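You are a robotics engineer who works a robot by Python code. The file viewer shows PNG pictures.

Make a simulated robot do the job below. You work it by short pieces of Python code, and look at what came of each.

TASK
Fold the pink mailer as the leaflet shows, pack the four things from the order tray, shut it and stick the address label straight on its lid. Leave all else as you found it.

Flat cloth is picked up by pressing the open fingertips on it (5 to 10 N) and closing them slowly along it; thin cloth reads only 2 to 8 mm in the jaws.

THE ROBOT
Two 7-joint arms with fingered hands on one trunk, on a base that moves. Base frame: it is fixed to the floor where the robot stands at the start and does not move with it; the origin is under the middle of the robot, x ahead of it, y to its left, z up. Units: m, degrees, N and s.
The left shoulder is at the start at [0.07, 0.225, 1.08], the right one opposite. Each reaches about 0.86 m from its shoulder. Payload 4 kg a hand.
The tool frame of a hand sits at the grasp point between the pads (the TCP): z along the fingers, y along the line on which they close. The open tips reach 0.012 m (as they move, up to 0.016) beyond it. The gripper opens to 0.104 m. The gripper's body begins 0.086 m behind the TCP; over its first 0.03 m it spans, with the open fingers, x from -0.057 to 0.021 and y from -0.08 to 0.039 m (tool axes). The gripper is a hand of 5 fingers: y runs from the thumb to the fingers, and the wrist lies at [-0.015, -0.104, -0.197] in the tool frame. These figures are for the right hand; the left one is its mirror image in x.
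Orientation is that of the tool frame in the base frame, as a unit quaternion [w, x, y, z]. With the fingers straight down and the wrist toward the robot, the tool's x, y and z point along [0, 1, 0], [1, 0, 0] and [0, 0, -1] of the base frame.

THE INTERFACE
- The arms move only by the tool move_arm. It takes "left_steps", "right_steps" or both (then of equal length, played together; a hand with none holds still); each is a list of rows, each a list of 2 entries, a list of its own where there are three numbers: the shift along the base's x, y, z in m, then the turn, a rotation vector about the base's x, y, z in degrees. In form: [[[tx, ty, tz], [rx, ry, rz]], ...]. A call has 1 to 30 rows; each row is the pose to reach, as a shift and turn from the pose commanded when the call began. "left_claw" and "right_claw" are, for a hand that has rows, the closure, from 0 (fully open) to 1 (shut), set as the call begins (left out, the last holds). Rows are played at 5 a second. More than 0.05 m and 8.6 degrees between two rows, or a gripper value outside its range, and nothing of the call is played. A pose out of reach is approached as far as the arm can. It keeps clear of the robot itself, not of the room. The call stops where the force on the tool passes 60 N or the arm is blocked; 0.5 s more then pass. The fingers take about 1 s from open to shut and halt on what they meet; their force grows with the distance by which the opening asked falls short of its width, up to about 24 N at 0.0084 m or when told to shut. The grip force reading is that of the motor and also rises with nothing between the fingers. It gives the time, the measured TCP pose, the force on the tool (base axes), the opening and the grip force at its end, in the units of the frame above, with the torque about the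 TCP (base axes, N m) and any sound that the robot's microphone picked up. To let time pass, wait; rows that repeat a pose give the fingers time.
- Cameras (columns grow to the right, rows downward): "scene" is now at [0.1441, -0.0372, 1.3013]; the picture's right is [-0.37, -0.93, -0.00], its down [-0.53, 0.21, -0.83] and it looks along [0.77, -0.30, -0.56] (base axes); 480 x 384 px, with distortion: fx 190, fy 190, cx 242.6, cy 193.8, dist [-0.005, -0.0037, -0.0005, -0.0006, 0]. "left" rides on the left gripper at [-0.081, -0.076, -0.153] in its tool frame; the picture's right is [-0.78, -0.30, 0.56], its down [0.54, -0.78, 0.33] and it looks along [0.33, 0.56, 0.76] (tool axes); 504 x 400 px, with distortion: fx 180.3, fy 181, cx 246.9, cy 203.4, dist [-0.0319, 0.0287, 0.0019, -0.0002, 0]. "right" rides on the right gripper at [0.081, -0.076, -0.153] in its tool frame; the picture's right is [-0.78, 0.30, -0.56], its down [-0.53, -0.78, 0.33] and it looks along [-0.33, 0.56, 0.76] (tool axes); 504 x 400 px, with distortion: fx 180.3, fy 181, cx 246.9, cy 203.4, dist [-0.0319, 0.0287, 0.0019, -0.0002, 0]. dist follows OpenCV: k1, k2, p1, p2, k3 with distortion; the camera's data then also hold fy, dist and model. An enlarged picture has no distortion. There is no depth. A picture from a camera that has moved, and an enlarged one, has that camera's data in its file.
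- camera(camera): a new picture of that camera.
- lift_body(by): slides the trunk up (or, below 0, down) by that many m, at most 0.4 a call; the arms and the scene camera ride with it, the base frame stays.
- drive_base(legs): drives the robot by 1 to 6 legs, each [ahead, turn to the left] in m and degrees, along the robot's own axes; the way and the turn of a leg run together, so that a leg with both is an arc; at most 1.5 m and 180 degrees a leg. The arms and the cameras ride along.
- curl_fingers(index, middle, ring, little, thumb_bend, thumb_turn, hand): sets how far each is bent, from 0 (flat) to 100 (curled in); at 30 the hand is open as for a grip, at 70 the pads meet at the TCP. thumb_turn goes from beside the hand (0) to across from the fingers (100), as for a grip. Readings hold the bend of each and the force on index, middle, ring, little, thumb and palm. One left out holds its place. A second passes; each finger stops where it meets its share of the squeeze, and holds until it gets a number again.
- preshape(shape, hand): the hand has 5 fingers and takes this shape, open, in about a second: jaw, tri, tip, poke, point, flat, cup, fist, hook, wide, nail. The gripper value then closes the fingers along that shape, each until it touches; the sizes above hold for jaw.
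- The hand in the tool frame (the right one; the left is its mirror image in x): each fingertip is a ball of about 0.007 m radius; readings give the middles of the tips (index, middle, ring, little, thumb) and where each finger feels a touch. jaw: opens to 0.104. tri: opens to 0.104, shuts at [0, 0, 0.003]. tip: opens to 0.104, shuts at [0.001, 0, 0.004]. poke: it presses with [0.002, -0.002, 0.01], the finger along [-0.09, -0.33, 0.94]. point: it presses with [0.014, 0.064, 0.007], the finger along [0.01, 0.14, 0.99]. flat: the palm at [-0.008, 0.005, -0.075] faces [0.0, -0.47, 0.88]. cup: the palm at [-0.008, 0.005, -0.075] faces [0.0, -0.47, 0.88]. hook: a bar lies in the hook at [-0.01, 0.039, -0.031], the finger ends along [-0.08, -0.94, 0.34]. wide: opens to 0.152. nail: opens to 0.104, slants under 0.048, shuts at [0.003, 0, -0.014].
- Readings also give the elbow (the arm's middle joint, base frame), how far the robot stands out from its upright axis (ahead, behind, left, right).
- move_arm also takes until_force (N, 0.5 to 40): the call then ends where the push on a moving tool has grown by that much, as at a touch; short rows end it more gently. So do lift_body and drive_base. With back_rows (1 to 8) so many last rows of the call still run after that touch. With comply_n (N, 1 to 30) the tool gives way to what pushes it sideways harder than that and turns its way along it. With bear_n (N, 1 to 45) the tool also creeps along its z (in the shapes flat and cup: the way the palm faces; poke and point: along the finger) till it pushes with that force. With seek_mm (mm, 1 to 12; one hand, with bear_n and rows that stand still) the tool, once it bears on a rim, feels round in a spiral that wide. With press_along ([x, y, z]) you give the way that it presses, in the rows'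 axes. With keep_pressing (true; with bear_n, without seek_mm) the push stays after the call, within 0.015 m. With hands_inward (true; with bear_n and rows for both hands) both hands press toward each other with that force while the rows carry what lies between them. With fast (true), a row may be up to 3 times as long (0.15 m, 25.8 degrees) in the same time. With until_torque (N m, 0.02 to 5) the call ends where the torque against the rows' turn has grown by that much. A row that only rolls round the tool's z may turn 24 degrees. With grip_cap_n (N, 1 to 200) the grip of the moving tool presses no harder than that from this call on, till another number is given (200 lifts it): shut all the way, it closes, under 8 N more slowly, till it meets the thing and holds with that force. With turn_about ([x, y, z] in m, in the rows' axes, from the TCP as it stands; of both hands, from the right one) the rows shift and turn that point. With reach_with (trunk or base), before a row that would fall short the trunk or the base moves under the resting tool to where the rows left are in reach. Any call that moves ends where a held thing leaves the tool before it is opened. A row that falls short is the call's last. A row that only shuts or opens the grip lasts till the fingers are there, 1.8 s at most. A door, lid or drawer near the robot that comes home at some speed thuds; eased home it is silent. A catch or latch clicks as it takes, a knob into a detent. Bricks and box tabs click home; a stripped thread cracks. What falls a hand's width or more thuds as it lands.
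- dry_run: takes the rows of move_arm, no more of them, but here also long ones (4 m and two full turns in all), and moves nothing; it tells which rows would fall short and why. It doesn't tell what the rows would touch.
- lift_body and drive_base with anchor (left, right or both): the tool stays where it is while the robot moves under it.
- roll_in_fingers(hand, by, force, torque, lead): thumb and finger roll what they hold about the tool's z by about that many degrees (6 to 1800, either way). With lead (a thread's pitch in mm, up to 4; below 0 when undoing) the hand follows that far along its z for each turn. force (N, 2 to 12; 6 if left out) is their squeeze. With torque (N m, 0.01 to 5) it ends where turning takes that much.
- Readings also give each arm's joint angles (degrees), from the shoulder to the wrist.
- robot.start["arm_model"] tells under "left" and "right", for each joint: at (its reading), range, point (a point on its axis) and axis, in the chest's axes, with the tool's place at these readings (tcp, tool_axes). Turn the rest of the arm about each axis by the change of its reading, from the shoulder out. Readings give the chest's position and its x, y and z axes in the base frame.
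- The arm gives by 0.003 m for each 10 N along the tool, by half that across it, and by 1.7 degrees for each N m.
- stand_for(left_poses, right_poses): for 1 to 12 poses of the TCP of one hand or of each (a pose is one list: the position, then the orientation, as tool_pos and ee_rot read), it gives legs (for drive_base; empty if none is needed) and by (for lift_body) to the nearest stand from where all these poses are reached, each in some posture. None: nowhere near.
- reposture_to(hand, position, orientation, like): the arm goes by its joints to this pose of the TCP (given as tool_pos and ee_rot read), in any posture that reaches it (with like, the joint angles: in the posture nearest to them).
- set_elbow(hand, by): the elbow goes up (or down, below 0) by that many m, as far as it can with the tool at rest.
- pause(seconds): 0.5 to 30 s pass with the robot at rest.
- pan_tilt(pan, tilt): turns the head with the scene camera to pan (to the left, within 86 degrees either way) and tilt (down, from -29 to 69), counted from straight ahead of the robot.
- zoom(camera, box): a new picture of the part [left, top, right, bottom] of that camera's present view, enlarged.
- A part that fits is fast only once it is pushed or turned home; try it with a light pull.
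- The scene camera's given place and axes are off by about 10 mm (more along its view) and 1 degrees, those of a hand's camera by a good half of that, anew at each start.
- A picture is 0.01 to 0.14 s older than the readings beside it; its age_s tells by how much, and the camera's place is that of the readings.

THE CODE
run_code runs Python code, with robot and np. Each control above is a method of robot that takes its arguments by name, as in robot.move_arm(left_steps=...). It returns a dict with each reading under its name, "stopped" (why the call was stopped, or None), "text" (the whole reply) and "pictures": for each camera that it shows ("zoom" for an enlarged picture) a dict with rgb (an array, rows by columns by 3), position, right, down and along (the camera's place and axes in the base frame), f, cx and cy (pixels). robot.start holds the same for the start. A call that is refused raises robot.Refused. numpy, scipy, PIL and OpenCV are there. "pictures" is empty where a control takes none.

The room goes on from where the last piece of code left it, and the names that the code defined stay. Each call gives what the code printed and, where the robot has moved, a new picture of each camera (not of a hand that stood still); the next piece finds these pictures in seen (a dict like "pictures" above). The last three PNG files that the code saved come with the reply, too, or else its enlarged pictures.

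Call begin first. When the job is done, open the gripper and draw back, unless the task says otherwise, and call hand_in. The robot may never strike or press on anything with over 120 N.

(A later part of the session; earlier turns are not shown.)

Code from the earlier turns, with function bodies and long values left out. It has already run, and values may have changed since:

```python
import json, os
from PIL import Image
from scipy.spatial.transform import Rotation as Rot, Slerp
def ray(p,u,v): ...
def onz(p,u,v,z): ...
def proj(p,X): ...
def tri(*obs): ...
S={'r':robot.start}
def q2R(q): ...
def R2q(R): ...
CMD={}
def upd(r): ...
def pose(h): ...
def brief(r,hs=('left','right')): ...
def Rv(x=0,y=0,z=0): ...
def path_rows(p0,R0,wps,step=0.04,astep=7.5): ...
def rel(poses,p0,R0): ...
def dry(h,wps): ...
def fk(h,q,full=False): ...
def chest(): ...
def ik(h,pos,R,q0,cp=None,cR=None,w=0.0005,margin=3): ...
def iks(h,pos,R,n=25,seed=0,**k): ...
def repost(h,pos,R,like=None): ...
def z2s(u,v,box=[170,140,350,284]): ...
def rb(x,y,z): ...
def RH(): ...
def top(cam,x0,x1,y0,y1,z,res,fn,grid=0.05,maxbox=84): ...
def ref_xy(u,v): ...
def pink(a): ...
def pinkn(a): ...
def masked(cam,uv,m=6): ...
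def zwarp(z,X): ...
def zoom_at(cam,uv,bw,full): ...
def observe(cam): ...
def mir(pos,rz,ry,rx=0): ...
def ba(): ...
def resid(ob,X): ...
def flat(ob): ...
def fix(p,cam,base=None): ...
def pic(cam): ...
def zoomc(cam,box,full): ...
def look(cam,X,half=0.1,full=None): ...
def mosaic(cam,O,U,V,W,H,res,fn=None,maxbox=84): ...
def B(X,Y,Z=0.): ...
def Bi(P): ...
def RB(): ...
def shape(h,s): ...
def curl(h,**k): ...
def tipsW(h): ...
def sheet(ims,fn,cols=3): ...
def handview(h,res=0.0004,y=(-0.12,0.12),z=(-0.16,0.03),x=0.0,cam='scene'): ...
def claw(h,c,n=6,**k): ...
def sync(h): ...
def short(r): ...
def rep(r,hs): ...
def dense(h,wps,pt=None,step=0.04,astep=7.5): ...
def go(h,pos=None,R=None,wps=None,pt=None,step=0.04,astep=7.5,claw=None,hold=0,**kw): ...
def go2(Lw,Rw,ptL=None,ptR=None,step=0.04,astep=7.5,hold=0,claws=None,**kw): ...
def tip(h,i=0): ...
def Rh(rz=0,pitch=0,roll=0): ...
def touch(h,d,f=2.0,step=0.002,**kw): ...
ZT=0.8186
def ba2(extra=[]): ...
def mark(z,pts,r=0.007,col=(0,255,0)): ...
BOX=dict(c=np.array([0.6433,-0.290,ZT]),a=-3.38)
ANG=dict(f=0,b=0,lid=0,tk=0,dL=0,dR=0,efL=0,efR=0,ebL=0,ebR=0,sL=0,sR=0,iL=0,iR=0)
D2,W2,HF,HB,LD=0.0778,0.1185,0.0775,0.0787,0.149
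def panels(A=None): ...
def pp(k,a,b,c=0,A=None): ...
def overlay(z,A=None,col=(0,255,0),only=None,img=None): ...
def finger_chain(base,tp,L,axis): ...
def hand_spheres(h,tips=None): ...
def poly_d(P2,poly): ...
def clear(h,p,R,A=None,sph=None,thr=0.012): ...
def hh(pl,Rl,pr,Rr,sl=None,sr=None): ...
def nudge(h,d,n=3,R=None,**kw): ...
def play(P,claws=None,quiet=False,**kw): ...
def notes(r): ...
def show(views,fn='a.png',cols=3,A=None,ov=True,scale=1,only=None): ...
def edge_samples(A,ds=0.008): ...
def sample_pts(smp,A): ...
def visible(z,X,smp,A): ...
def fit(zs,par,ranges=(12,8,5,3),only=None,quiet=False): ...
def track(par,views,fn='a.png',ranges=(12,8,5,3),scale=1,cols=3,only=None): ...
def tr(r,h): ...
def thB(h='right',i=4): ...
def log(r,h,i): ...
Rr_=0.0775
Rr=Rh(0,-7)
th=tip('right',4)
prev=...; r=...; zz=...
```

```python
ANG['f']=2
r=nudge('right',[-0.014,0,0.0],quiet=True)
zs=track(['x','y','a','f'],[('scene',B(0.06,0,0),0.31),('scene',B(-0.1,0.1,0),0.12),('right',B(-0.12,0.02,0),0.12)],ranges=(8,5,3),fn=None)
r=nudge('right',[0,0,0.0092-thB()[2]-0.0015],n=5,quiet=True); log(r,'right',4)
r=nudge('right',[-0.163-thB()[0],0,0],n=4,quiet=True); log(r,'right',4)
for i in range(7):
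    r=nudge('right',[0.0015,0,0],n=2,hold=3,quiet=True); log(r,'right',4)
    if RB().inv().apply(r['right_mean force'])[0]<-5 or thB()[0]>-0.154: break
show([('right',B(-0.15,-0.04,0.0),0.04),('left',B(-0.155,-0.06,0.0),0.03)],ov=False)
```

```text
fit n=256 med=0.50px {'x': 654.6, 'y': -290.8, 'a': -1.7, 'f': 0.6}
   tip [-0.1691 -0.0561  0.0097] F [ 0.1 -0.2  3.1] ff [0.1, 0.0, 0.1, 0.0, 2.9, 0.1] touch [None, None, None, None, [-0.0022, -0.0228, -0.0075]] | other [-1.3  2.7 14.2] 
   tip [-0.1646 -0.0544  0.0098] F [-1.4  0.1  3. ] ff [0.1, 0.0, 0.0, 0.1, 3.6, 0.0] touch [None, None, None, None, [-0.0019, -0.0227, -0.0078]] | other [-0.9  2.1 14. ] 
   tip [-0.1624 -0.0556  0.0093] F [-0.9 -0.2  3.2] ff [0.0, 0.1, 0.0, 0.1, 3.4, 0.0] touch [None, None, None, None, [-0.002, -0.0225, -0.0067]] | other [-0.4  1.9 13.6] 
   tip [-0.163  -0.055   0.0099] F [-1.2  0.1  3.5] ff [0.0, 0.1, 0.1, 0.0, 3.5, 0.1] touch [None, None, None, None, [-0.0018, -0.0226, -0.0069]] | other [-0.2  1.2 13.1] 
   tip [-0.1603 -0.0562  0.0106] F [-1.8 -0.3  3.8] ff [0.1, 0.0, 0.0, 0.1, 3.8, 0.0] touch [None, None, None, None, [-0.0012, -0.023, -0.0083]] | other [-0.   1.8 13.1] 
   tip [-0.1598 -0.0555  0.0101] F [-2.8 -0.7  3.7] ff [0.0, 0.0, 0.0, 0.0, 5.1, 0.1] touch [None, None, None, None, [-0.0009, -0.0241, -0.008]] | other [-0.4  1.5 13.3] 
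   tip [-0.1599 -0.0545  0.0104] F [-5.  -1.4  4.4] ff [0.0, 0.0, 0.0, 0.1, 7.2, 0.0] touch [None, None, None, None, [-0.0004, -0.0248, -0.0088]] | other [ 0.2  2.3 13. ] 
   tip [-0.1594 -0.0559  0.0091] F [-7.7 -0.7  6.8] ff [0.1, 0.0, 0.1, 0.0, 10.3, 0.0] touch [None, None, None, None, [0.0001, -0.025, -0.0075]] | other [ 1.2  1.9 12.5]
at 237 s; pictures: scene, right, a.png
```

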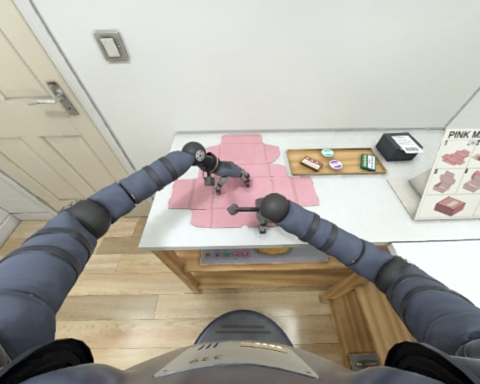

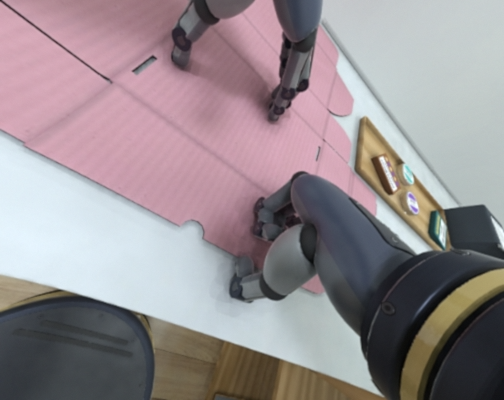

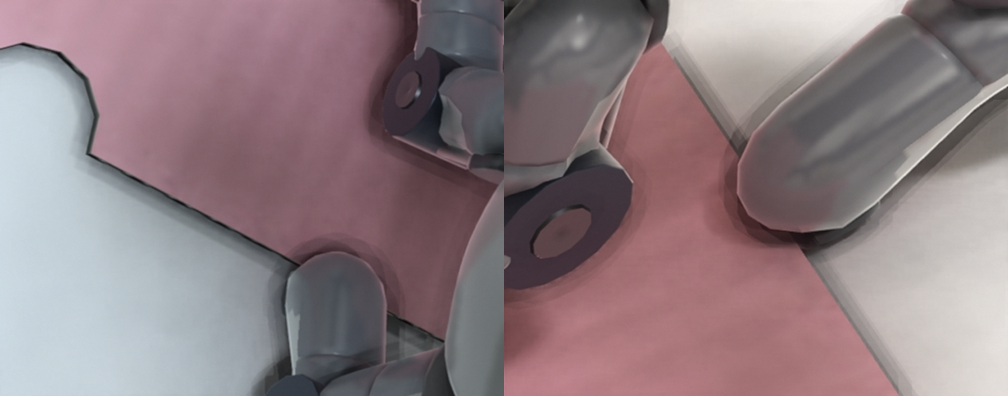

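```python
def FB(r,h): return RB().inv().apply(r.get(h+'_mean force',r[h+'_contact_force']))
r=nudge('right',[0,0,0.004],n=3,hold=3,quiet=True); log(r,'right',4)
for i in range(10):
    t=thB()+[0.005,0,-0.007]; rad=np.array([t[0]+D2,0,t[2]]); rad/=np.linalg.norm(rad); tan=np.array([rad[2],0,-rad[0]])
    fr=FB(r,'right')@rad
    r=nudge('right',tan*0.004-rad*np.clip((6-fr)*0.0006,-0.001,0.0015),n=3,hold=3,quiet=True); log(r,'right',4)
    if r['right_finger forces'][4]<0.3: break
t=thB()+[0.005,0,-0.007]; ANG['f']=np.degrees(np.arctan2(t[2],-t[0]-D2)); print(ANG['f'])
show([('scene',B(0.06,0,0),0.31),('right',B(-0.15,-0.04,0.02),0.08),('left',B(-0.155,-0.06,0.02),0.07)])
```

```text
tip [-0.1594 -0.0555  0.0116] F [-4.7 -1.2  0.3] ff [0.0, 0.1, 0.0, 0.1, 5.0, 0.0] touch [None, None, None, None, [-0.0022, -0.0243, -0.0059]] | other [ 0.9  1.7 13. ] 
   tip [-0.1572 -0.0558  0.0141] F [-4.2 -1.  -1. ] ff [0.1, 0.0, 0.1, 0.0, 4.0, 0.0] touch [None, None, None, None, [-0.0019, -0.0253, -0.0056]] | other [ 0.6  1.2 13.5] 
   tip [-0.157  -0.0568  0.0182] F [-4.1 -0.9 -1.3] ff [0.2, 0.0, 0.1, 0.0, 4.7, 0.0] touch [None, None, None, None, [-0.0021, -0.0252, -0.0057]] | other [ 0.4  2.3 13.9] 
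   tip [-0.1496 -0.0553  0.0248] F [ 0.2  0.2 -0.1] ff [0.0, 0.0, 0.2, 0.0, 0.1, 0.0] touch None | other [ 1.2  0.7 14. ] 
14.922671827243619
at 248 s; pictures: scene, right, a.png
```

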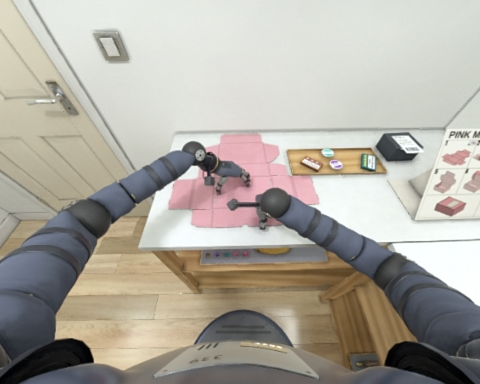

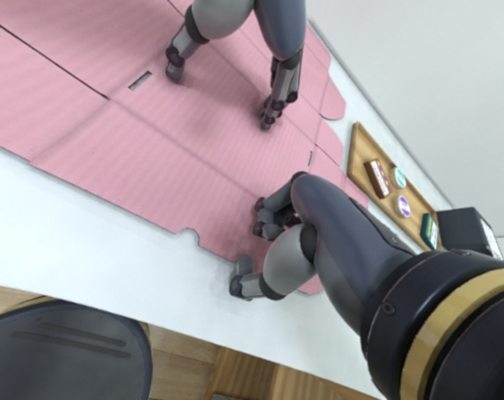

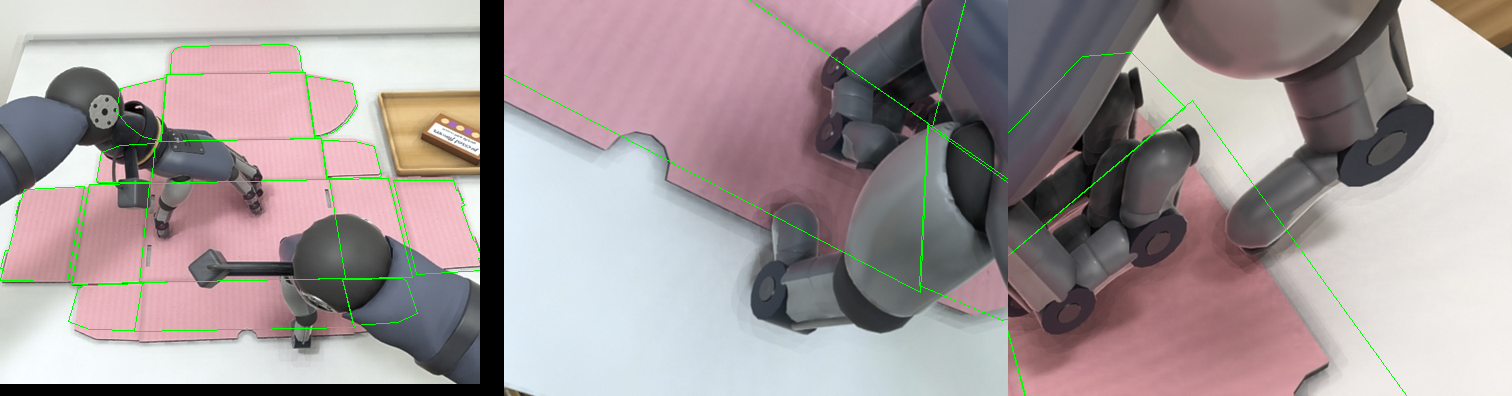

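```python
ANG['f']=0
def play(P,claws=None,quiet=False,**kw):
    n=max(len(v) for v in P.values()); P={h:list(v)+[v[-1]]*(n-len(v)) for h,v in P.items()}
    i=0
    while i<n:
        a={}
        for h in P:
            a[h+'_steps']=rel(P[h][i:i+30],*CMD[h])
            if claws and h in claws: a[h+'_claw']=claws[h]
        r=upd(robot.move_arm(**a,**kw))
        bad=short(r) or any(k in kw for k in('bear_n','comply_n','reach_with'))
        for h in P:
            p,R=pose(h); pc,Rc=P[h][i:i+30][-1]
            if bad or np.linalg.norm(p-pc)>0.016: sync(h)
            else:
                k=0.4 if np.linalg.norm(r[h+'_contact_force'])<1.8 and np.linalg.norm(pc-CMD[h][0])>0.03 else 0.0
                CMD[h]=[pc+k*(p-pc),Rot.from_rotvec(k*(R*Rc.inv()).as_rotvec())*Rc]
        if r['stopped']:
            for h in CMD: sync(h)
        i+=30
        if short(r): break
    if not quiet: rep(r,P.keys())
    elif short(r) and not r['stopped']: notes(r)
    return r
go('right',wps=[(CMD['right'][0]+[-0.02,0,0.06],None),(B(-0.1,-0.27,0.14),Rh(10,10))])
r=nudge('left',[0,0,0.002],quiet=True); log(r,'left',1)
r=nudge('left',[-0.06,0,0],step=0.006,quiet=True); log(r,'left',1)
BOX['c']=BOX['c']+RB().apply([-0.058,0,0])
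zs=track(['x','y','a'],[('scene',B(0.06,0,0),0.33)],scale=1.5)
```

```text
t252 | r tcpB [-0.1007 -0.2701  0.1401] idxB [-0.1198 -0.269   0.1912] F [ 0.7 -0.5 -0.6] ff [0.1, 0.0, 0.1, 0.1, 0.0, 0.1] w 0.0274 
   >> left_touch: [-, [0.0076, 0.0616, 0.012], -, -, [-0.004, -0.0633, 0.0079]]
   tip [ 0.0371 -0.0138  0.0111] F [ 1.6  0.8 10.3] ff [0.0, 3.0, 0.1, 0.0, 7.3, 0.0] touch [None, [0.008, 0.063, 0.0121], None, None, [-0.0054, -0.0624, 0.0074]] | other [-0.1 -0.1 -0.1] 
   tip [-0.0218 -0.0152  0.0115] F [ 3.2 -0.3 10.8] ff [0.0, 5.0, 0.0, 0.1, 5.8, 0.0] touch [None, [0.0072, 0.0623, 0.0119], None, None, [-0.0044, -0.0623, 0.0076]] | other [-0.1 -0.7 -0. ] 
fit n=85 med=0.55px {'x': 578.8, 'y': -290.6, 'a': -0.4}
at 257 s; pictures: scene, right, left, a.png
```

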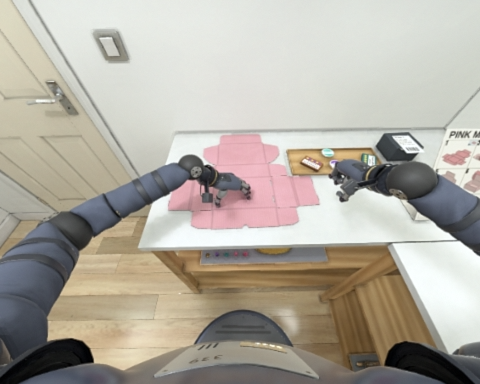

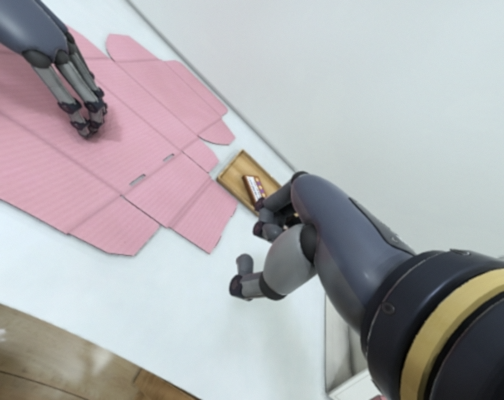

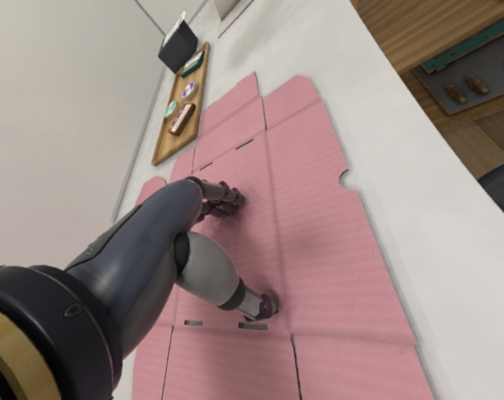

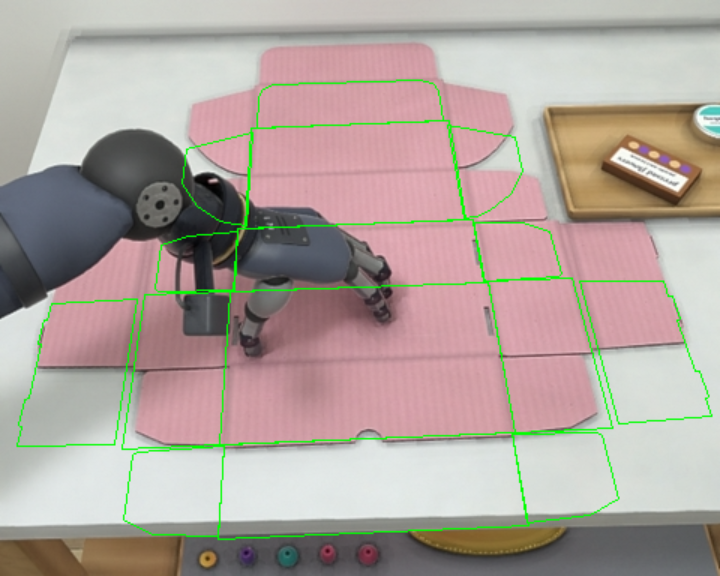

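```python
BOX['c'][:2]=[0.652,-0.2908]; BOX['a']=-1.0
sync('left'); go('left',CMD['left'][0]+[0,0.06,0.09],quiet=True)
shape('left','flat'); shape('right','flat')
zs=track(['x','y','a'],[('scene',B(0.06,0,0),0.33)],fn=None)
tl,trr=tip('left',1),tip('right',1)
go2([(B(0.02,0.09,0.08),Rh(-35,0)),(B(0.02,0.075,0.022),None)],[(B(0.02,-0.09,0.08),Rh(35,0)),(B(0.02,-0.075,0.022),None)],ptL=tl,ptR=trr)
def nudge2(dl,dr,n=3,hold=3,**kw):
    dl,dr=RB().apply(dl),RB().apply(dr); L=max(np.linalg.norm(dl),np.linalg.norm(dr))
    return go2([(CMD['left'][0]+dl,None)],[(CMD['right'][0]+dr,None)],step=kw.pop('step',max(L/n,1e-4)),hold=hold,**kw)
r=nudge2([0,0,-0.012],[0,0,-0.012],n=5)
r=nudge2([0,0,-0.008],[0,0,-0.008],n=4)
```

```text
left flat [3.0, 2.0, 3.0, 4.0, 32.0, 7.0] [[-0.0105, 0.0928, -0.0207], [0.0113, 0.1023, -0.0162], [0.0317, 0.0953, -0.0209], [0.0526, 0.0733, -0.0326], [-0.0458, 0.053, -0.0451]] 0.0959
right flat [4.0, 2.0, 4.0, 16.0, 72.0, 16.0] [[0.0125, 0.0923, -0.0194], [-0.0111, 0.1043, -0.0174], [-0.0328, 0.0933, -0.0199], [-0.0569, 0.0661, -0.0272], [0.0462, 0.0538, -0.0471]] 0.0959
fit n=254 med=0.51px {'x': 652.7, 'y': -291.3, 'a': -0.5}
t265 | l tcpB [-0.0737  0.1285 -0.0017] idxB [-0.0022  0.0642  0.0229] F [ 0.2  1.1 -0.3] ff [0.0, 0.0, 0.1, 0.1, 0.1, 0.1] w 0.0959 | r tcpB [-0.0718 -0.1255  0.0036] idxB [-0.     -0.0607  0.0279] F [ 0.3  0.  -0.5] ff [0.0, 0.0, 0.0, 0.0, 0.1, 0.0] w 0.0959 
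t267 | l tcpB [-0.0746  0.1265 -0.0131] idxB [-0.0033  0.0625  0.0127] F [-0.9  0.9  3.2] ff [0.0, 3.0, 0.1, 0.0, 0.0, 0.0] w 0.0959 | r tcpB [-0.0745 -0.1264 -0.0059] idxB [-0.0028 -0.0616  0.0184] F [ 0.1 -0.   0.2] ff [0.0, 0.0, 0.0, 0.1, 0.0, 0.0] w 0.0959 
   >> left_touch: [-, [0.0112, 0.1076, -0.0166], -, -, -]
t269 | l tcpB [-0.0725  0.1255 -0.0149] idxB [-0.0017  0.0618  0.0133] F [-1.1  1.4  8.5] ff [0.0, 8.6, 0.0, 0.0, 0.0, 0.1] w 0.0959 | r tcpB [-0.0736 -0.1265 -0.013 ] idxB [-0.0021 -0.0621  0.013 ] F [-1.  -1.1  3.3] ff [0.0, 3.2, 0.0, 0.0, 0.0, 0.0] w 0.0959 
   >> left_touch: [-, [0.0112, 0.1063, -0.0174], -, -, -]
   >> right_touch: [-, [-0.0109, 0.1068, -0.015], -, -, -]
at 269 s; pictures: scene, right, left, 520_zoom.png
```

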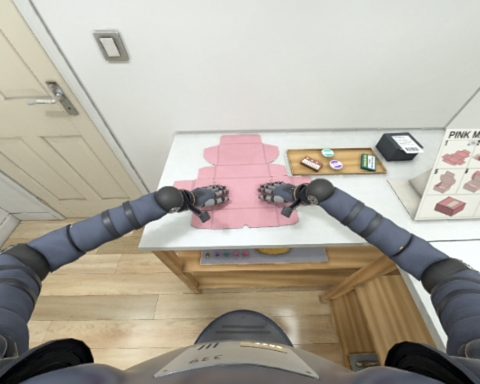

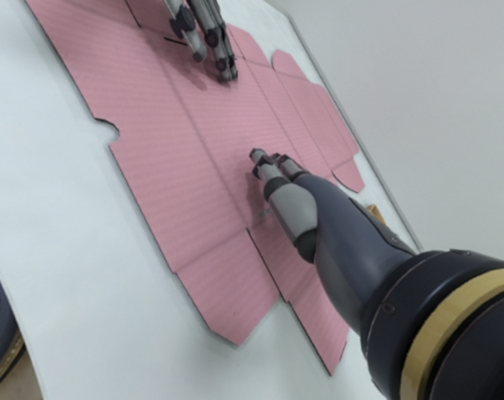

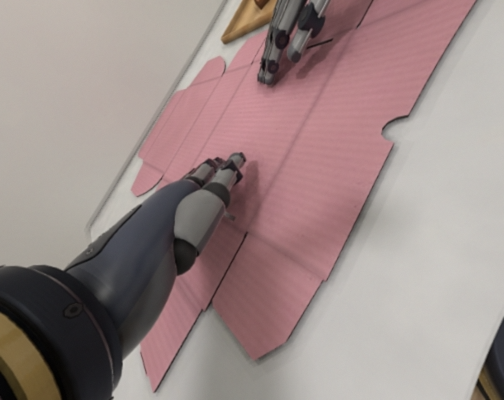

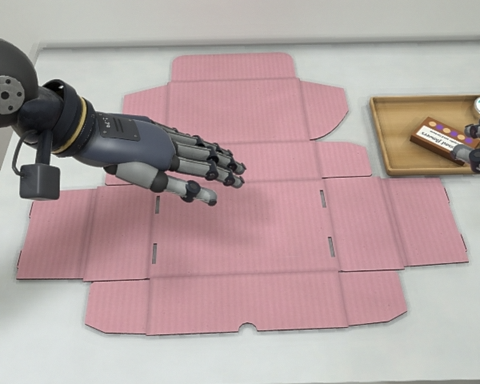

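```python
r=nudge2([0,0,0.002],[0,0,-0.003],quiet=True)
r=nudge2([-0.05,0,0],[-0.05,0,0],step=0.006)
BOX['c']=BOX['c']+RB().apply([-0.046,0,0])
zs=track(['x','y','a'],[('scene',B(0.06,0,0),0.33)],scale=1.2)
```

```text
t273 | l tcpB [-0.121   0.1265 -0.0135] idxB [-0.0502  0.0628  0.0143] F [ 1.9 -0.1  8.2] ff [0.0, 8.3, 0.0, 0.0, 0.0, 0.0] w 0.0959 | r tcpB [-0.1224 -0.1268 -0.0123] idxB [-0.051  -0.0627  0.0147] F [2.  0.  5.2] ff [0.1, 5.4, 0.0, 0.1, 0.0, 0.0] w 0.0959 
   >> left_touch: [-, [0.0094, 0.1064, -0.0151], -, -, -]
   >> right_touch: [-, [-0.011, 0.1063, -0.0138], -, -, -]
fit n=207 med=0.48px {'x': 642.0, 'y': -290.9, 'a': -0.4}
at 273 s; pictures: scene, right, left, a.png
```

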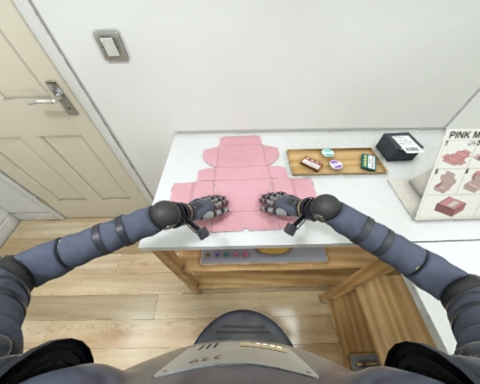

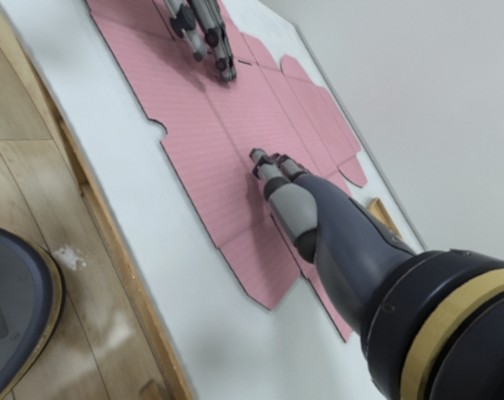

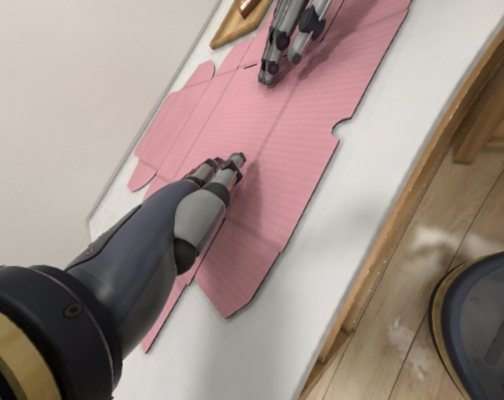

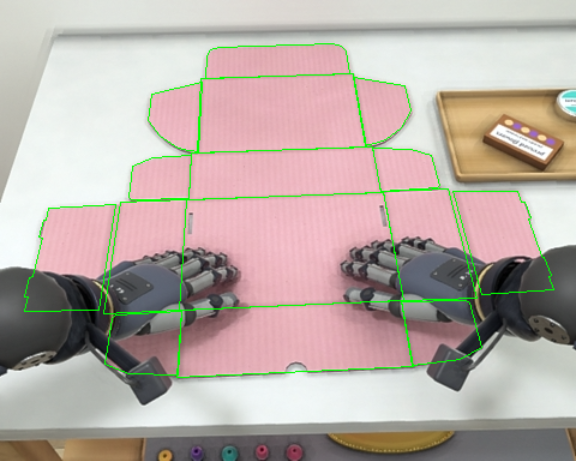

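```python
print(S['r']['left_fingertips'],S['r']['right_fingertips'])
r=nudge2([0,0,0.04],[0,0,0.04],step=0.02,quiet=True)
tl,trr=tip('left',1),tip('right',1)
go2([(B(0.095,0.225,0.05),Rh(-10,-8)),(B(0.095,0.225,0.018),None)],[(B(0.095,-0.225,0.05),Rh(10,-8)),(B(0.095,-0.225,0.018),None)],ptL=tl,ptR=trr,hold=3)
print(Bi(tipsW('left')),Bi(tipsW('right')))
def press2(fl,fr,maxd=0.02,st=0.003):
    tot=0
    r=nudge2([0,0,0],[0,0,0.0001],n=1,quiet=True)
    while tot<maxd:
        a,b=FB(r,'left')[2],FB(r,'right')[2]
        dl=0 if a>fl*.8 else (st if a<0.6 else min(st,(fl-a)*0.0009)); dr=0 if b>fr*.8 else (st if b<0.6 else min(st,(fr-b)*0.0009))
        if dl==0 and dr==0: break
        r=nudge2([0,0,-dl],[0,0,-dr],n=2,quiet=True); tot+=max(dl,dr)
    rep(r,['left','right']); return r
r=press2(2.5,2.5)
```

```text
[[-0.0117, 0.0954, -0.0249], [0.0107, 0.1058, -0.0202], [0.032, 0.0978, -0.0236], [0.0543, 0.0733, -0.0332], [-0.0401, 0.0569, -0.0469]] [[0.0119, 0.0959, -0.0245], [-0.0111, 0.1063, -0.0193], [-0.0327, 0.0975, -0.0241], [-0.0553, 0.0757, -0.0355], [0.0406, 0.0566, -0.0472]]
t276 | l tcpB [-0.0113  0.234   0.0144] idxB [0.0832 0.2055 0.0258] F [ 0.  -0.2 -0.5] ff [0.0, 0.1, 0.0, 0.1, 0.2, 0.0] w 0.0959 | r tcpB [-0.013  -0.233   0.0137] idxB [ 0.0818 -0.2042  0.0249] F [ 0.7 -0.1  0.4] ff [0.0, 0.7, 0.1, 0.0, 0.1, 0.0] w 0.0959 
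   >> right_touch: [-, [-0.0097, 0.1028, -0.0158], -, -, -]
[[0.0832 0.2055 0.0258]
 [0.0961 0.2252 0.0192]
 [0.0929 0.2482 0.0242]
 [0.0742 0.2741 0.0372]
 [0.0437 0.1836 0.0529]] [[ 0.0818 -0.2042  0.0249]
 [ 0.0963 -0.225   0.0189]
 [ 0.0911 -0.2479  0.0244]
 [ 0.0752 -0.2736  0.0387]
 [ 0.0415 -0.1821  0.0526]]
t288 | l tcpB [-0.0097  0.2339 -0.0007] idxB [0.0846 0.2054 0.0116] F [ 0.3 -0.2  3. ] ff [0.0, 2.5, 0.1, 0.1, 0.1, 0.1] w 0.0959 | r tcpB [-0.0117 -0.2336  0.0076] idxB [ 0.0826 -0.2057  0.0199] F [1.1 0.5 2.6] ff [1.1, 3.7, 0.0, 0.0, 0.0, 0.0] w 0.0962 
   >> left_touch: [-, [0.0109, 0.1066, -0.0157], -, -, -]
   >> right_touch: [[0.0082, 0.0944, -0.02], [-0.0103, 0.0947, -0.0194], -, -, -]
at 288 s; pictures: scene, right, left
```

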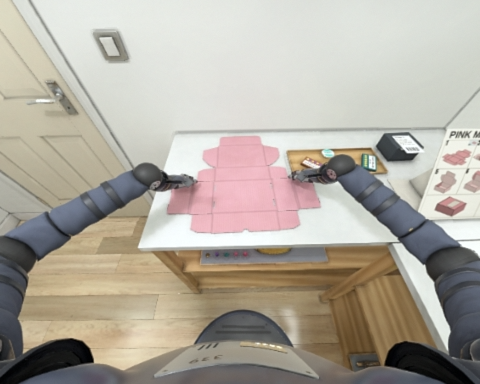

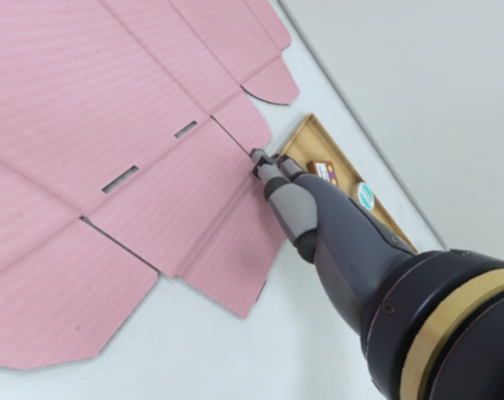

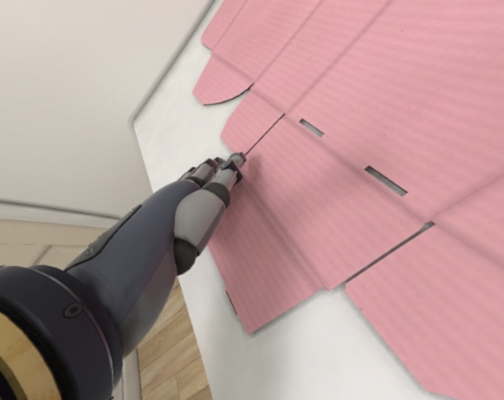

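```python
r=nudge2([0,0,0.07],[0,0,0.07],step=0.02,quiet=True)
go2([(B(0.02,0.2,0.12),Rh(-10,10))],[(B(0.02,-0.15,0.12),Rh(10,10))],quiet=True)
shape('left','point'); shape('right','point')
im=top('scene',0.42,1.08,-1.08,0.08,ZT+.002,0.001,'a.png')
zs=track(['x','y','a'],[('scene',B(0.06,0,0),0.33)],fn=None)
Image.fromarray(im).save('now.png'); os.remove('now.png')
```

```text
left point [25.0, 98.0, 97.0, 95.0, 95.0, 59.0] [[-0.0139, 0.068, -0.0022], [0.0101, -0.0069, -0.0541], [0.0251, -0.0097, -0.0578], [0.036, -0.0103, -0.06], [-0.0186, 0.0343, -0.0276]] 0.0
right point [25.0, 97.0, 98.0, 95.0, 95.0, 59.0] [[0.0142, 0.0673, -0.0019], [-0.0095, -0.0078, -0.0507], [-0.0254, -0.0096, -0.0605], [-0.0394, -0.011, -0.0598], [0.0183, 0.0348, -0.0276]] 0.0003
fit n=282 med=0.49px {'x': 638.4, 'y': -290.5, 'a': -0.2}
at 292 s; pictures: scene, right, left, a.png
```

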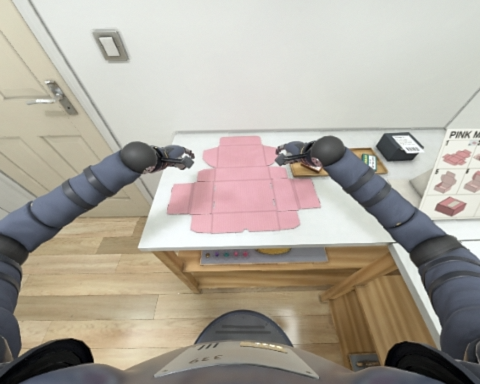

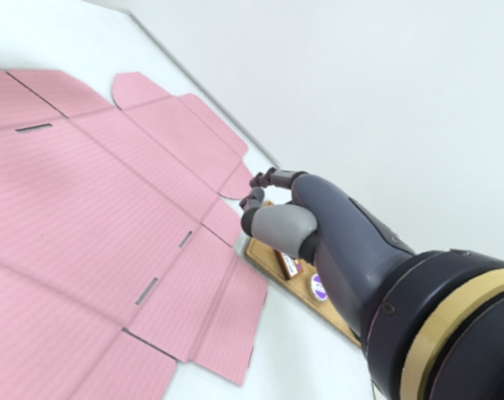

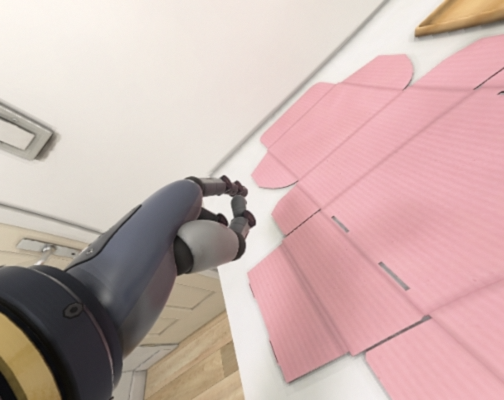

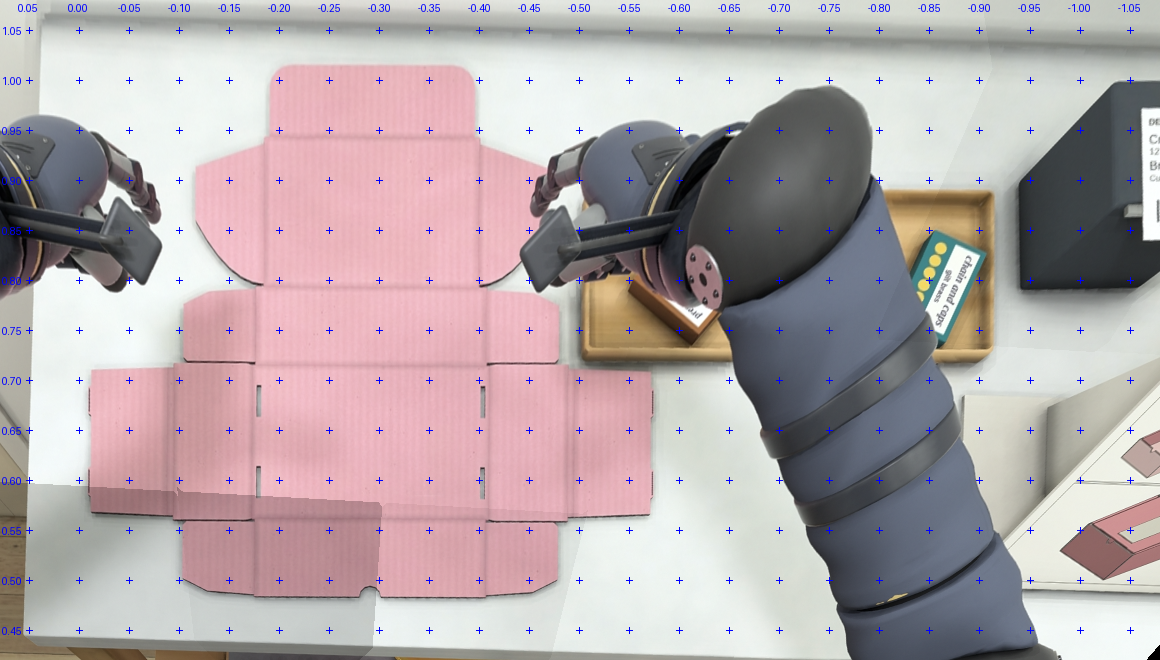

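```python
tl,trr=tip('left'),tip('right')
go2([(B(0.167,0.163,0.06),Rh(-5,10)),(B(0.167,0.163,0.014),None)],[(B(0.167,-0.163,0.06),Rh(5,10)),(B(0.167,-0.163,0.014),None)],ptL=tl,ptR=trr,hold=3)
r=press2(2.0,2.0)
r=nudge2([-0.05,0,0],[-0.05,0,0],step=0.005)
BOX['c']=BOX['c']+RB().apply([-0.036,0,0])
zs=track(['x','y','a'],[('scene',B(0.06,0,0),0.33)],scale=1.2)
```

```text
t294 | l tcpB [0.1069 0.1819 0.0033] idxB [0.1669 0.1628 0.0145] F [ 0.3  0.2 -0.2] ff [0.1, 0.1, 0.1, 0.0, 0.1, 0.1] w 0.0000 | r tcpB [ 0.1007 -0.1831  0.0013] idxB [ 0.1616 -0.1647  0.0128] F [ 0.3  0.  -0. ] ff [0.1, 0.1, 0.0, 0.1, 0.0, 0.0] w 0.0003 
t299 | l tcpB [ 0.1063  0.1836 -0.0068] idxB [0.1677 0.1648 0.0056] F [-0.5  0.5  2.1] ff [2.1, 0.1, 0.1, 0.0, 0.0, 0.1] w 0.0000 | r tcpB [ 0.103  -0.1835 -0.004 ] idxB [ 0.1637 -0.1643  0.007 ] F [ 0.4 -0.3  1.7] ff [1.9, 0.0, 0.1, 0.1, 0.1, 0.0] w 0.0959 
   >> left_touch: [[-0.0141, 0.063, 0.0048], -, -, -, -]
   >> right_touch: [[0.0146, 0.0619, 0.0045], -, -, -, -]
t302 | l tcpB [ 0.0577  0.1817 -0.0043] idxB [0.118  0.1621 0.0075] F [1.5 0.1 3.1] ff [3.3, 0.0, 0.0, 0.0, 0.1, 0.0] w 0.0000 | r tcpB [ 0.052  -0.1841 -0.0044] idxB [ 0.1127 -0.1651  0.0067] F [1.8 0.2 3. ] ff [3.1, 0.0, 0.1, 0.0, 0.0, 0.1] w 0.0001 
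   >> left_touch: [[-0.0136, 0.0616, 0.0045], -, -, -, -]
   >> right_touch: [[0.0145, 0.0611, 0.0049], -, -, -, -]
fit n=225 med=0.49px {'x': 599.7, 'y': -290.3, 'a': -1.3}
at 302 s; pictures: scene, right, left, a.png
```

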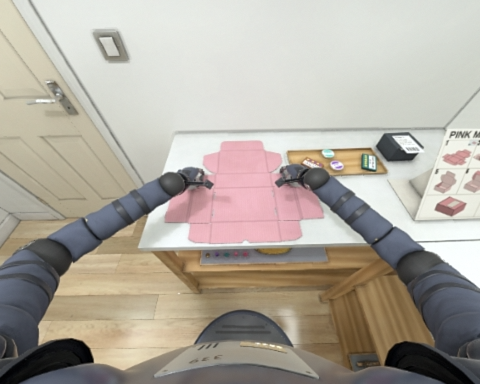

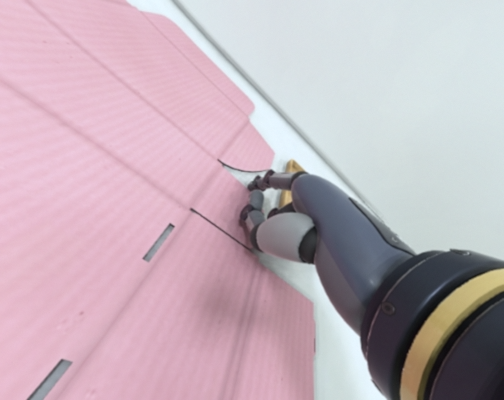

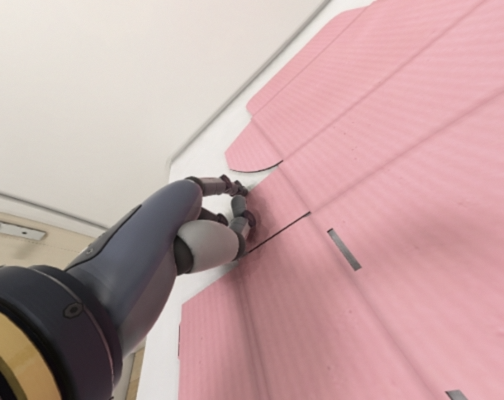

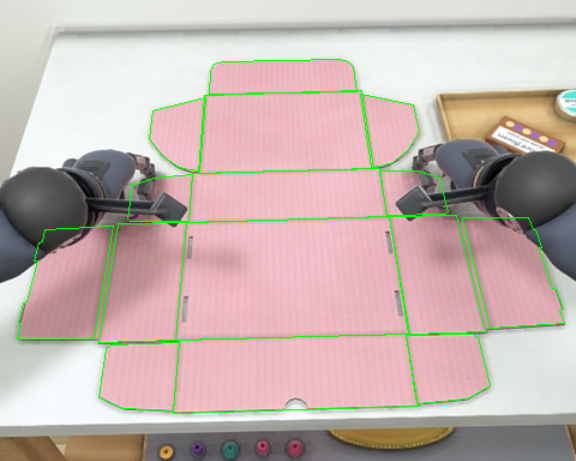

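```python
r=nudge2([-0.05,0,0.0005],[-0.05,0,0.0005],step=0.005)
BOX['c']=BOX['c']+RB().apply([-0.05,0,0])
r=nudge2([0.004,0,0.0],[0.004,0,0.0],quiet=True)
r=nudge2([0,0,0.08],[0,0,0.08],step=0.02,quiet=True)
r=upd(robot.drive_base(legs=[[-0.04,0]])); print(r['robot x, y, heading'])
r=upd(robot.lift_body(by=0.06)); print(r['chest position'])
for h in CMD: sync(h)
zs=track(['x','y','a'],[('scene',B(0.06,0,0),0.33)],scale=1.2)
```

```text
t306 | l tcpB [ 0.0416  0.1834 -0.0036] idxB [0.1017 0.1657 0.0072] F [1.1 0.3 2.5] ff [3.4, 0.0, 0.0, 0.0, 0.0, 0.0] w 0.0000 | r tcpB [ 0.0453 -0.1803 -0.0046] idxB [ 0.1045 -0.1608  0.0058] F [ 1.4 -0.1  3. ] ff [3.1, 0.0, 0.1, 0.0, 0.0, 0.0] w 0.0001 
   >> left_touch: [[-0.0141, 0.0606, 0.0055], -, -, -, -]
   >> right_touch: [[0.0138, 0.0604, 0.0045], -, -, -, -]
[0.0208, -0.2563, -3.4]
[0.0222, -0.2531, 1.2578]
fit n=278 med=0.46px {'x': 549.7, 'y': -291.5, 'a': -1.6}
at 311 s; pictures: scene, right, left, a.png
```

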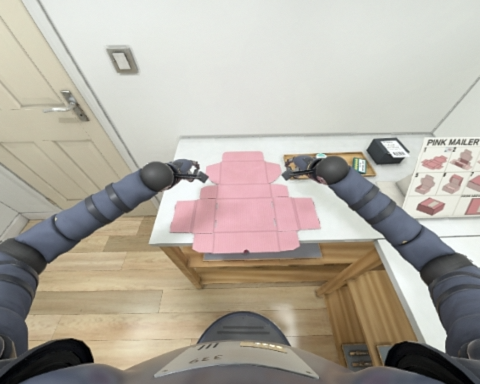

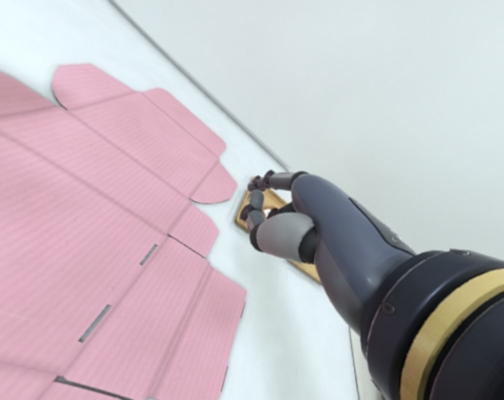

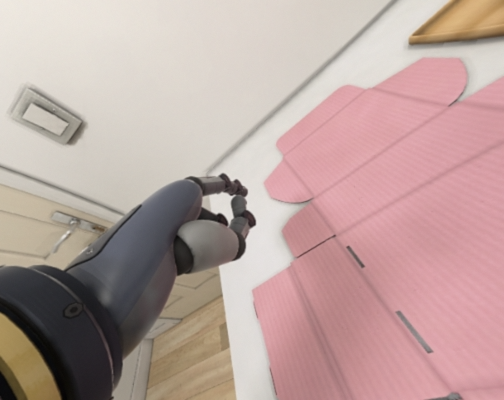

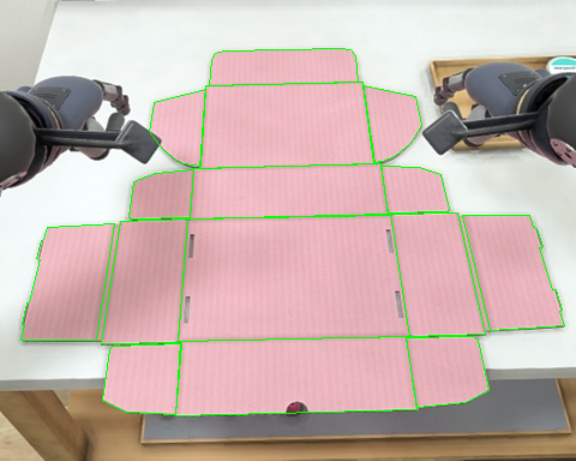

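```python
def hookshape(h):
    shape(h,'nail'); upd(robot.move_arm(**{h+'_steps':[[[0,0,0],[0,0,0]]]*6,h+'_claw':0.6})); curl(h,index=100); curl(h,index=100)
hookshape('right'); shape('left','jaw')
def arcpt(k,u,rho,off,A): return pp(k,u,rho,-off,A)
th=tip('right',4); Rl=Rh(-75,0); pl=B(0.025,0.035,0.013)
def Rf(a): return Rh(15,np.interp(a,[0,90,140],[3,10,10]))
sr=hand_spheres('right'); sl=hand_spheres('left')
for a in (-8,0,20,45,70,90,110,125,140):
    A={'f':a}; R=Rf(a); p=arcpt('f',-0.05,0.064,0.0085,A)-R.apply(th)
    print(a,clear('right',p,R,A,sr,0.008),hh(pl,Rl,p,R,sl,sr),clear('left',pl,Rl,A,sl,0.015))
dry('right',[(arcpt('f',-0.05,0.064,0.0085,{'f':a})-Rf(a).apply(th),Rf(a)) for a in (-15,0,45,90,130)])
```

```text
right nail [31.0, 94.0, 96.0, 97.0, 33.0, 97.0] [[0.0011, 0.0572, 0.0014], [-0.0077, -0.005, -0.0486], [-0.0251, -0.0077, -0.057], [-0.0358, -0.0092, -0.0634], [0.0011, -0.0553, 0.0027]] 0.0921
right [82.0, 93.0, 95.0, 96.0, 42.0, 100.0] [[0.0061, 0.0005, -0.0268], [-0.0093, -0.0032, -0.0469], [-0.0246, -0.0073, -0.0552], [-0.0358, -0.0083, -0.0615], [0.0022, -0.0296, -0.0149]] [0.0, 0.0, 0.1, 0.1, 0.0, 0.1]
right [97.0, 93.0, 95.0, 96.0, 42.0, 100.0] [[0.0051, -0.0112, -0.0522], [-0.0093, -0.0032, -0.0469], [-0.0246, -0.0073, -0.0552], [-0.0358, -0.0083, -0.0615], [0.0022, -0.0296, -0.0149]] [0.1, 0.0, 0.1, 0.0, 0.0, 0.1]
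left jaw [31.0, 36.0, 34.0, 41.0, 35.0, 97.0] [[-0.0061, 0.059, 0.0034], [0.0114, 0.0507, 0.0039], [0.028, 0.0536, 0.0007], [0.0429, 0.0469, -0.0148], [-0.0008, -0.054, 0.0034]] 0.0904
-8 {'table': (-25, 'th2'), 'base': (-8, 'mid0+'), 'f': (-9, 'mid0+')} (95, 'idx0', 'mid0') {'table': (2, 'th2'), 'base': (0, 'th2+'), 'b': (9, 'rng2+')}
0 {'table': (-16, 'th2'), 'base': (0, 'mid0+'), 'f': (-7, 'th2-')} (96, 'idx0', 'mid0') {'table': (2, 'th2'), 'base': (0, 'th2+'), 'b': (9, 'rng2+')}
20 {'table': (7, 'th2'), 'f': (-2, 'th2-')} (96, 'idx0', 'mid0') {'table': (2, 'th2'), 'base': (0, 'th2+'), 'b': (9, 'rng2+')}
45 {'f': (0, 'th2-')} (86, 'idx0', 'mid0') {'table': (2, 'th2'), 'base': (0, 'th2+'), 'b': (9, 'rng2+')}
70 {'f': (0, 'th2-')} (67, 'idx0', 'mid0') {'table': (2, 'th2'), 'base': (0, 'th2+'), 'b': (9, 'rng2+')}
90 {'f': (0, 'th2-')} (51, 'idx0', 'mid0') {'table': (2, 'th2'), 'base': (0, 'th2+'), 'b': (9, 'rng2+')}
110 {'f': (0, 'th2-')} (36, 'idx0', 'mid0') {'table': (2, 'th2'), 'base': (0, 'th2+'), 'b': (9, 'rng2+')}
125 {'f': (0, 'th2-')} (27, 'idx0', 'idx0') {'table': (2, 'th2'), 'base': (0, 'th2+'), 'b': (9, 'rng2+')}
140 {'f': (0, 'th2-')} (17, 'idx0', 'idx0') {'table': (2, 'th2'), 'base': (0, 'th2+'), 'b': (9, 'rng2+')}
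every row is in reach
right fingertips at the last pose, as now bent (base frame): [[0.521, -0.334, 0.92], [0.528, -0.347, 0.909], [0.526, -0.364, 0.916], [0.527, -0.375, 0.923], [0.506, -0.341, 0.873]]
at 320 s; pictures: scene, right
```

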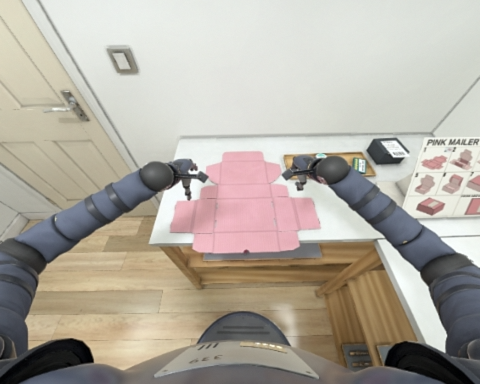

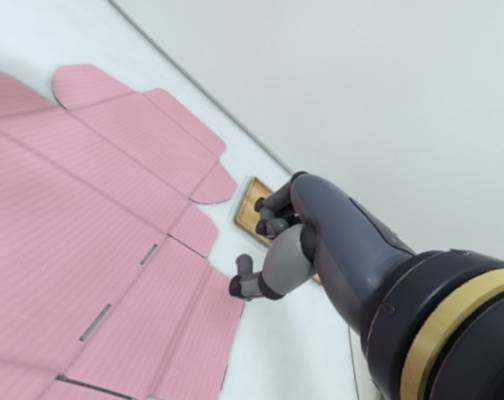

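```python
def Rf(a): return Rh(15,np.interp(a,[0,90,140],[22,15,10]))
for a in (0,20,60,110,140):
    A={'f':a}; R=Rf(a); p=arcpt('f',-0.05,0.064,0.0085,A)-R.apply(th); print(a,clear('right',p,R,A,sr,0.008),hh(pl,Rl,p,R,sl,sr))
def press(h,f,maxd=0.025,st=0.003,d=(0,0,-1),k=0.0008):
    d=np.array(d,float); tot=0; r=nudge(h,d*1e-4,n=1,hold=3,quiet=True)
    while tot<maxd:
        a=-FB(r,h)@d
        if a>f*0.85: break
        s_=st if a<0.6 else min(0.006,(f-a)*k); r=nudge(h,d*s_,n=2,hold=3,quiet=True); tot+=s_
        if r['stopped']: break
    rep(r,[h]); return r
go('left',wps=[(B(0.025,0.08,0.1),Rl),(B(0.025,0.035,0.02),Rl)],quiet=True)
press('left',14)
go('right',wps=[(B(-0.1,-0.12,0.1),Rf(0)),(B(-0.2,-0.05,0.05),None),(B(-0.2,-0.05,-0.012),None),(B(-0.17,-0.05,-0.012),None)],pt=th,hold=2)
go('right',B(-0.142,-0.05,-0.012),pt=th,step=0.008,hold=2); print(thB())
show([('right',B(-0.15,-0.04,0.0),0.08),('left',B(-0.155,-0.06,0.0),0.07)],ov=False)
```

```text
0 {'table': (-16, 'th2'), 'f': (-2, 'th2-')} (108, 'idx0', 'mid0')
20 {'table': (7, 'th2'), 'f': (0, 'th2-')} (104, 'idx0', 'mid0')
60 {'f': (0, 'th2-')} (80, 'idx0', 'mid0')
110 {'f': (0, 'th2-')} (38, 'idx0', 'mid0')
140 {'f': (0, 'th2-')} (17, 'idx0', 'idx0')
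t332 | l tcpB [0.0252 0.0359 0.0124] idxB [ 0.0344 -0.0227  0.0103] F [-2.5  3.9 12.9] ff [0.0, 10.6, 0.0, 0.1, 2.0, 0.0] w 0.0920 
   >> left_touch: [-, [0.0083, 0.0627, 0.0109], -, -, [-0.0037, -0.0617, 0.0079]]
t336 | r tcpB [-0.1378 -0.0447 -0.0148] idxB [-0.1648 -0.0474  0.0376] F [-0.  -0.  -0.1] ff [0.0, 0.0, 0.0, 0.0, 0.1, 0.0] w 0.0346 
   >> left_touch: [-, [0.0075, 0.062, 0.0107], -, -, [-0.0025, -0.0606, 0.0088]]
t337 | r tcpB [-0.11   -0.045  -0.0134] idxB [-0.137  -0.0476  0.039 ] F [ 0.4  0.3 -0.1] ff [0.0, 0.0, 0.0, 0.0, 0.1, 0.1] w 0.0346 
   >> left_touch: [-, [0.0081, 0.0624, 0.0117], -, -, [-0.0031, -0.0609, 0.0088]]
[-0.1425 -0.0514 -0.0108]
at 339 s; pictures: scene, right, left, a.png
```

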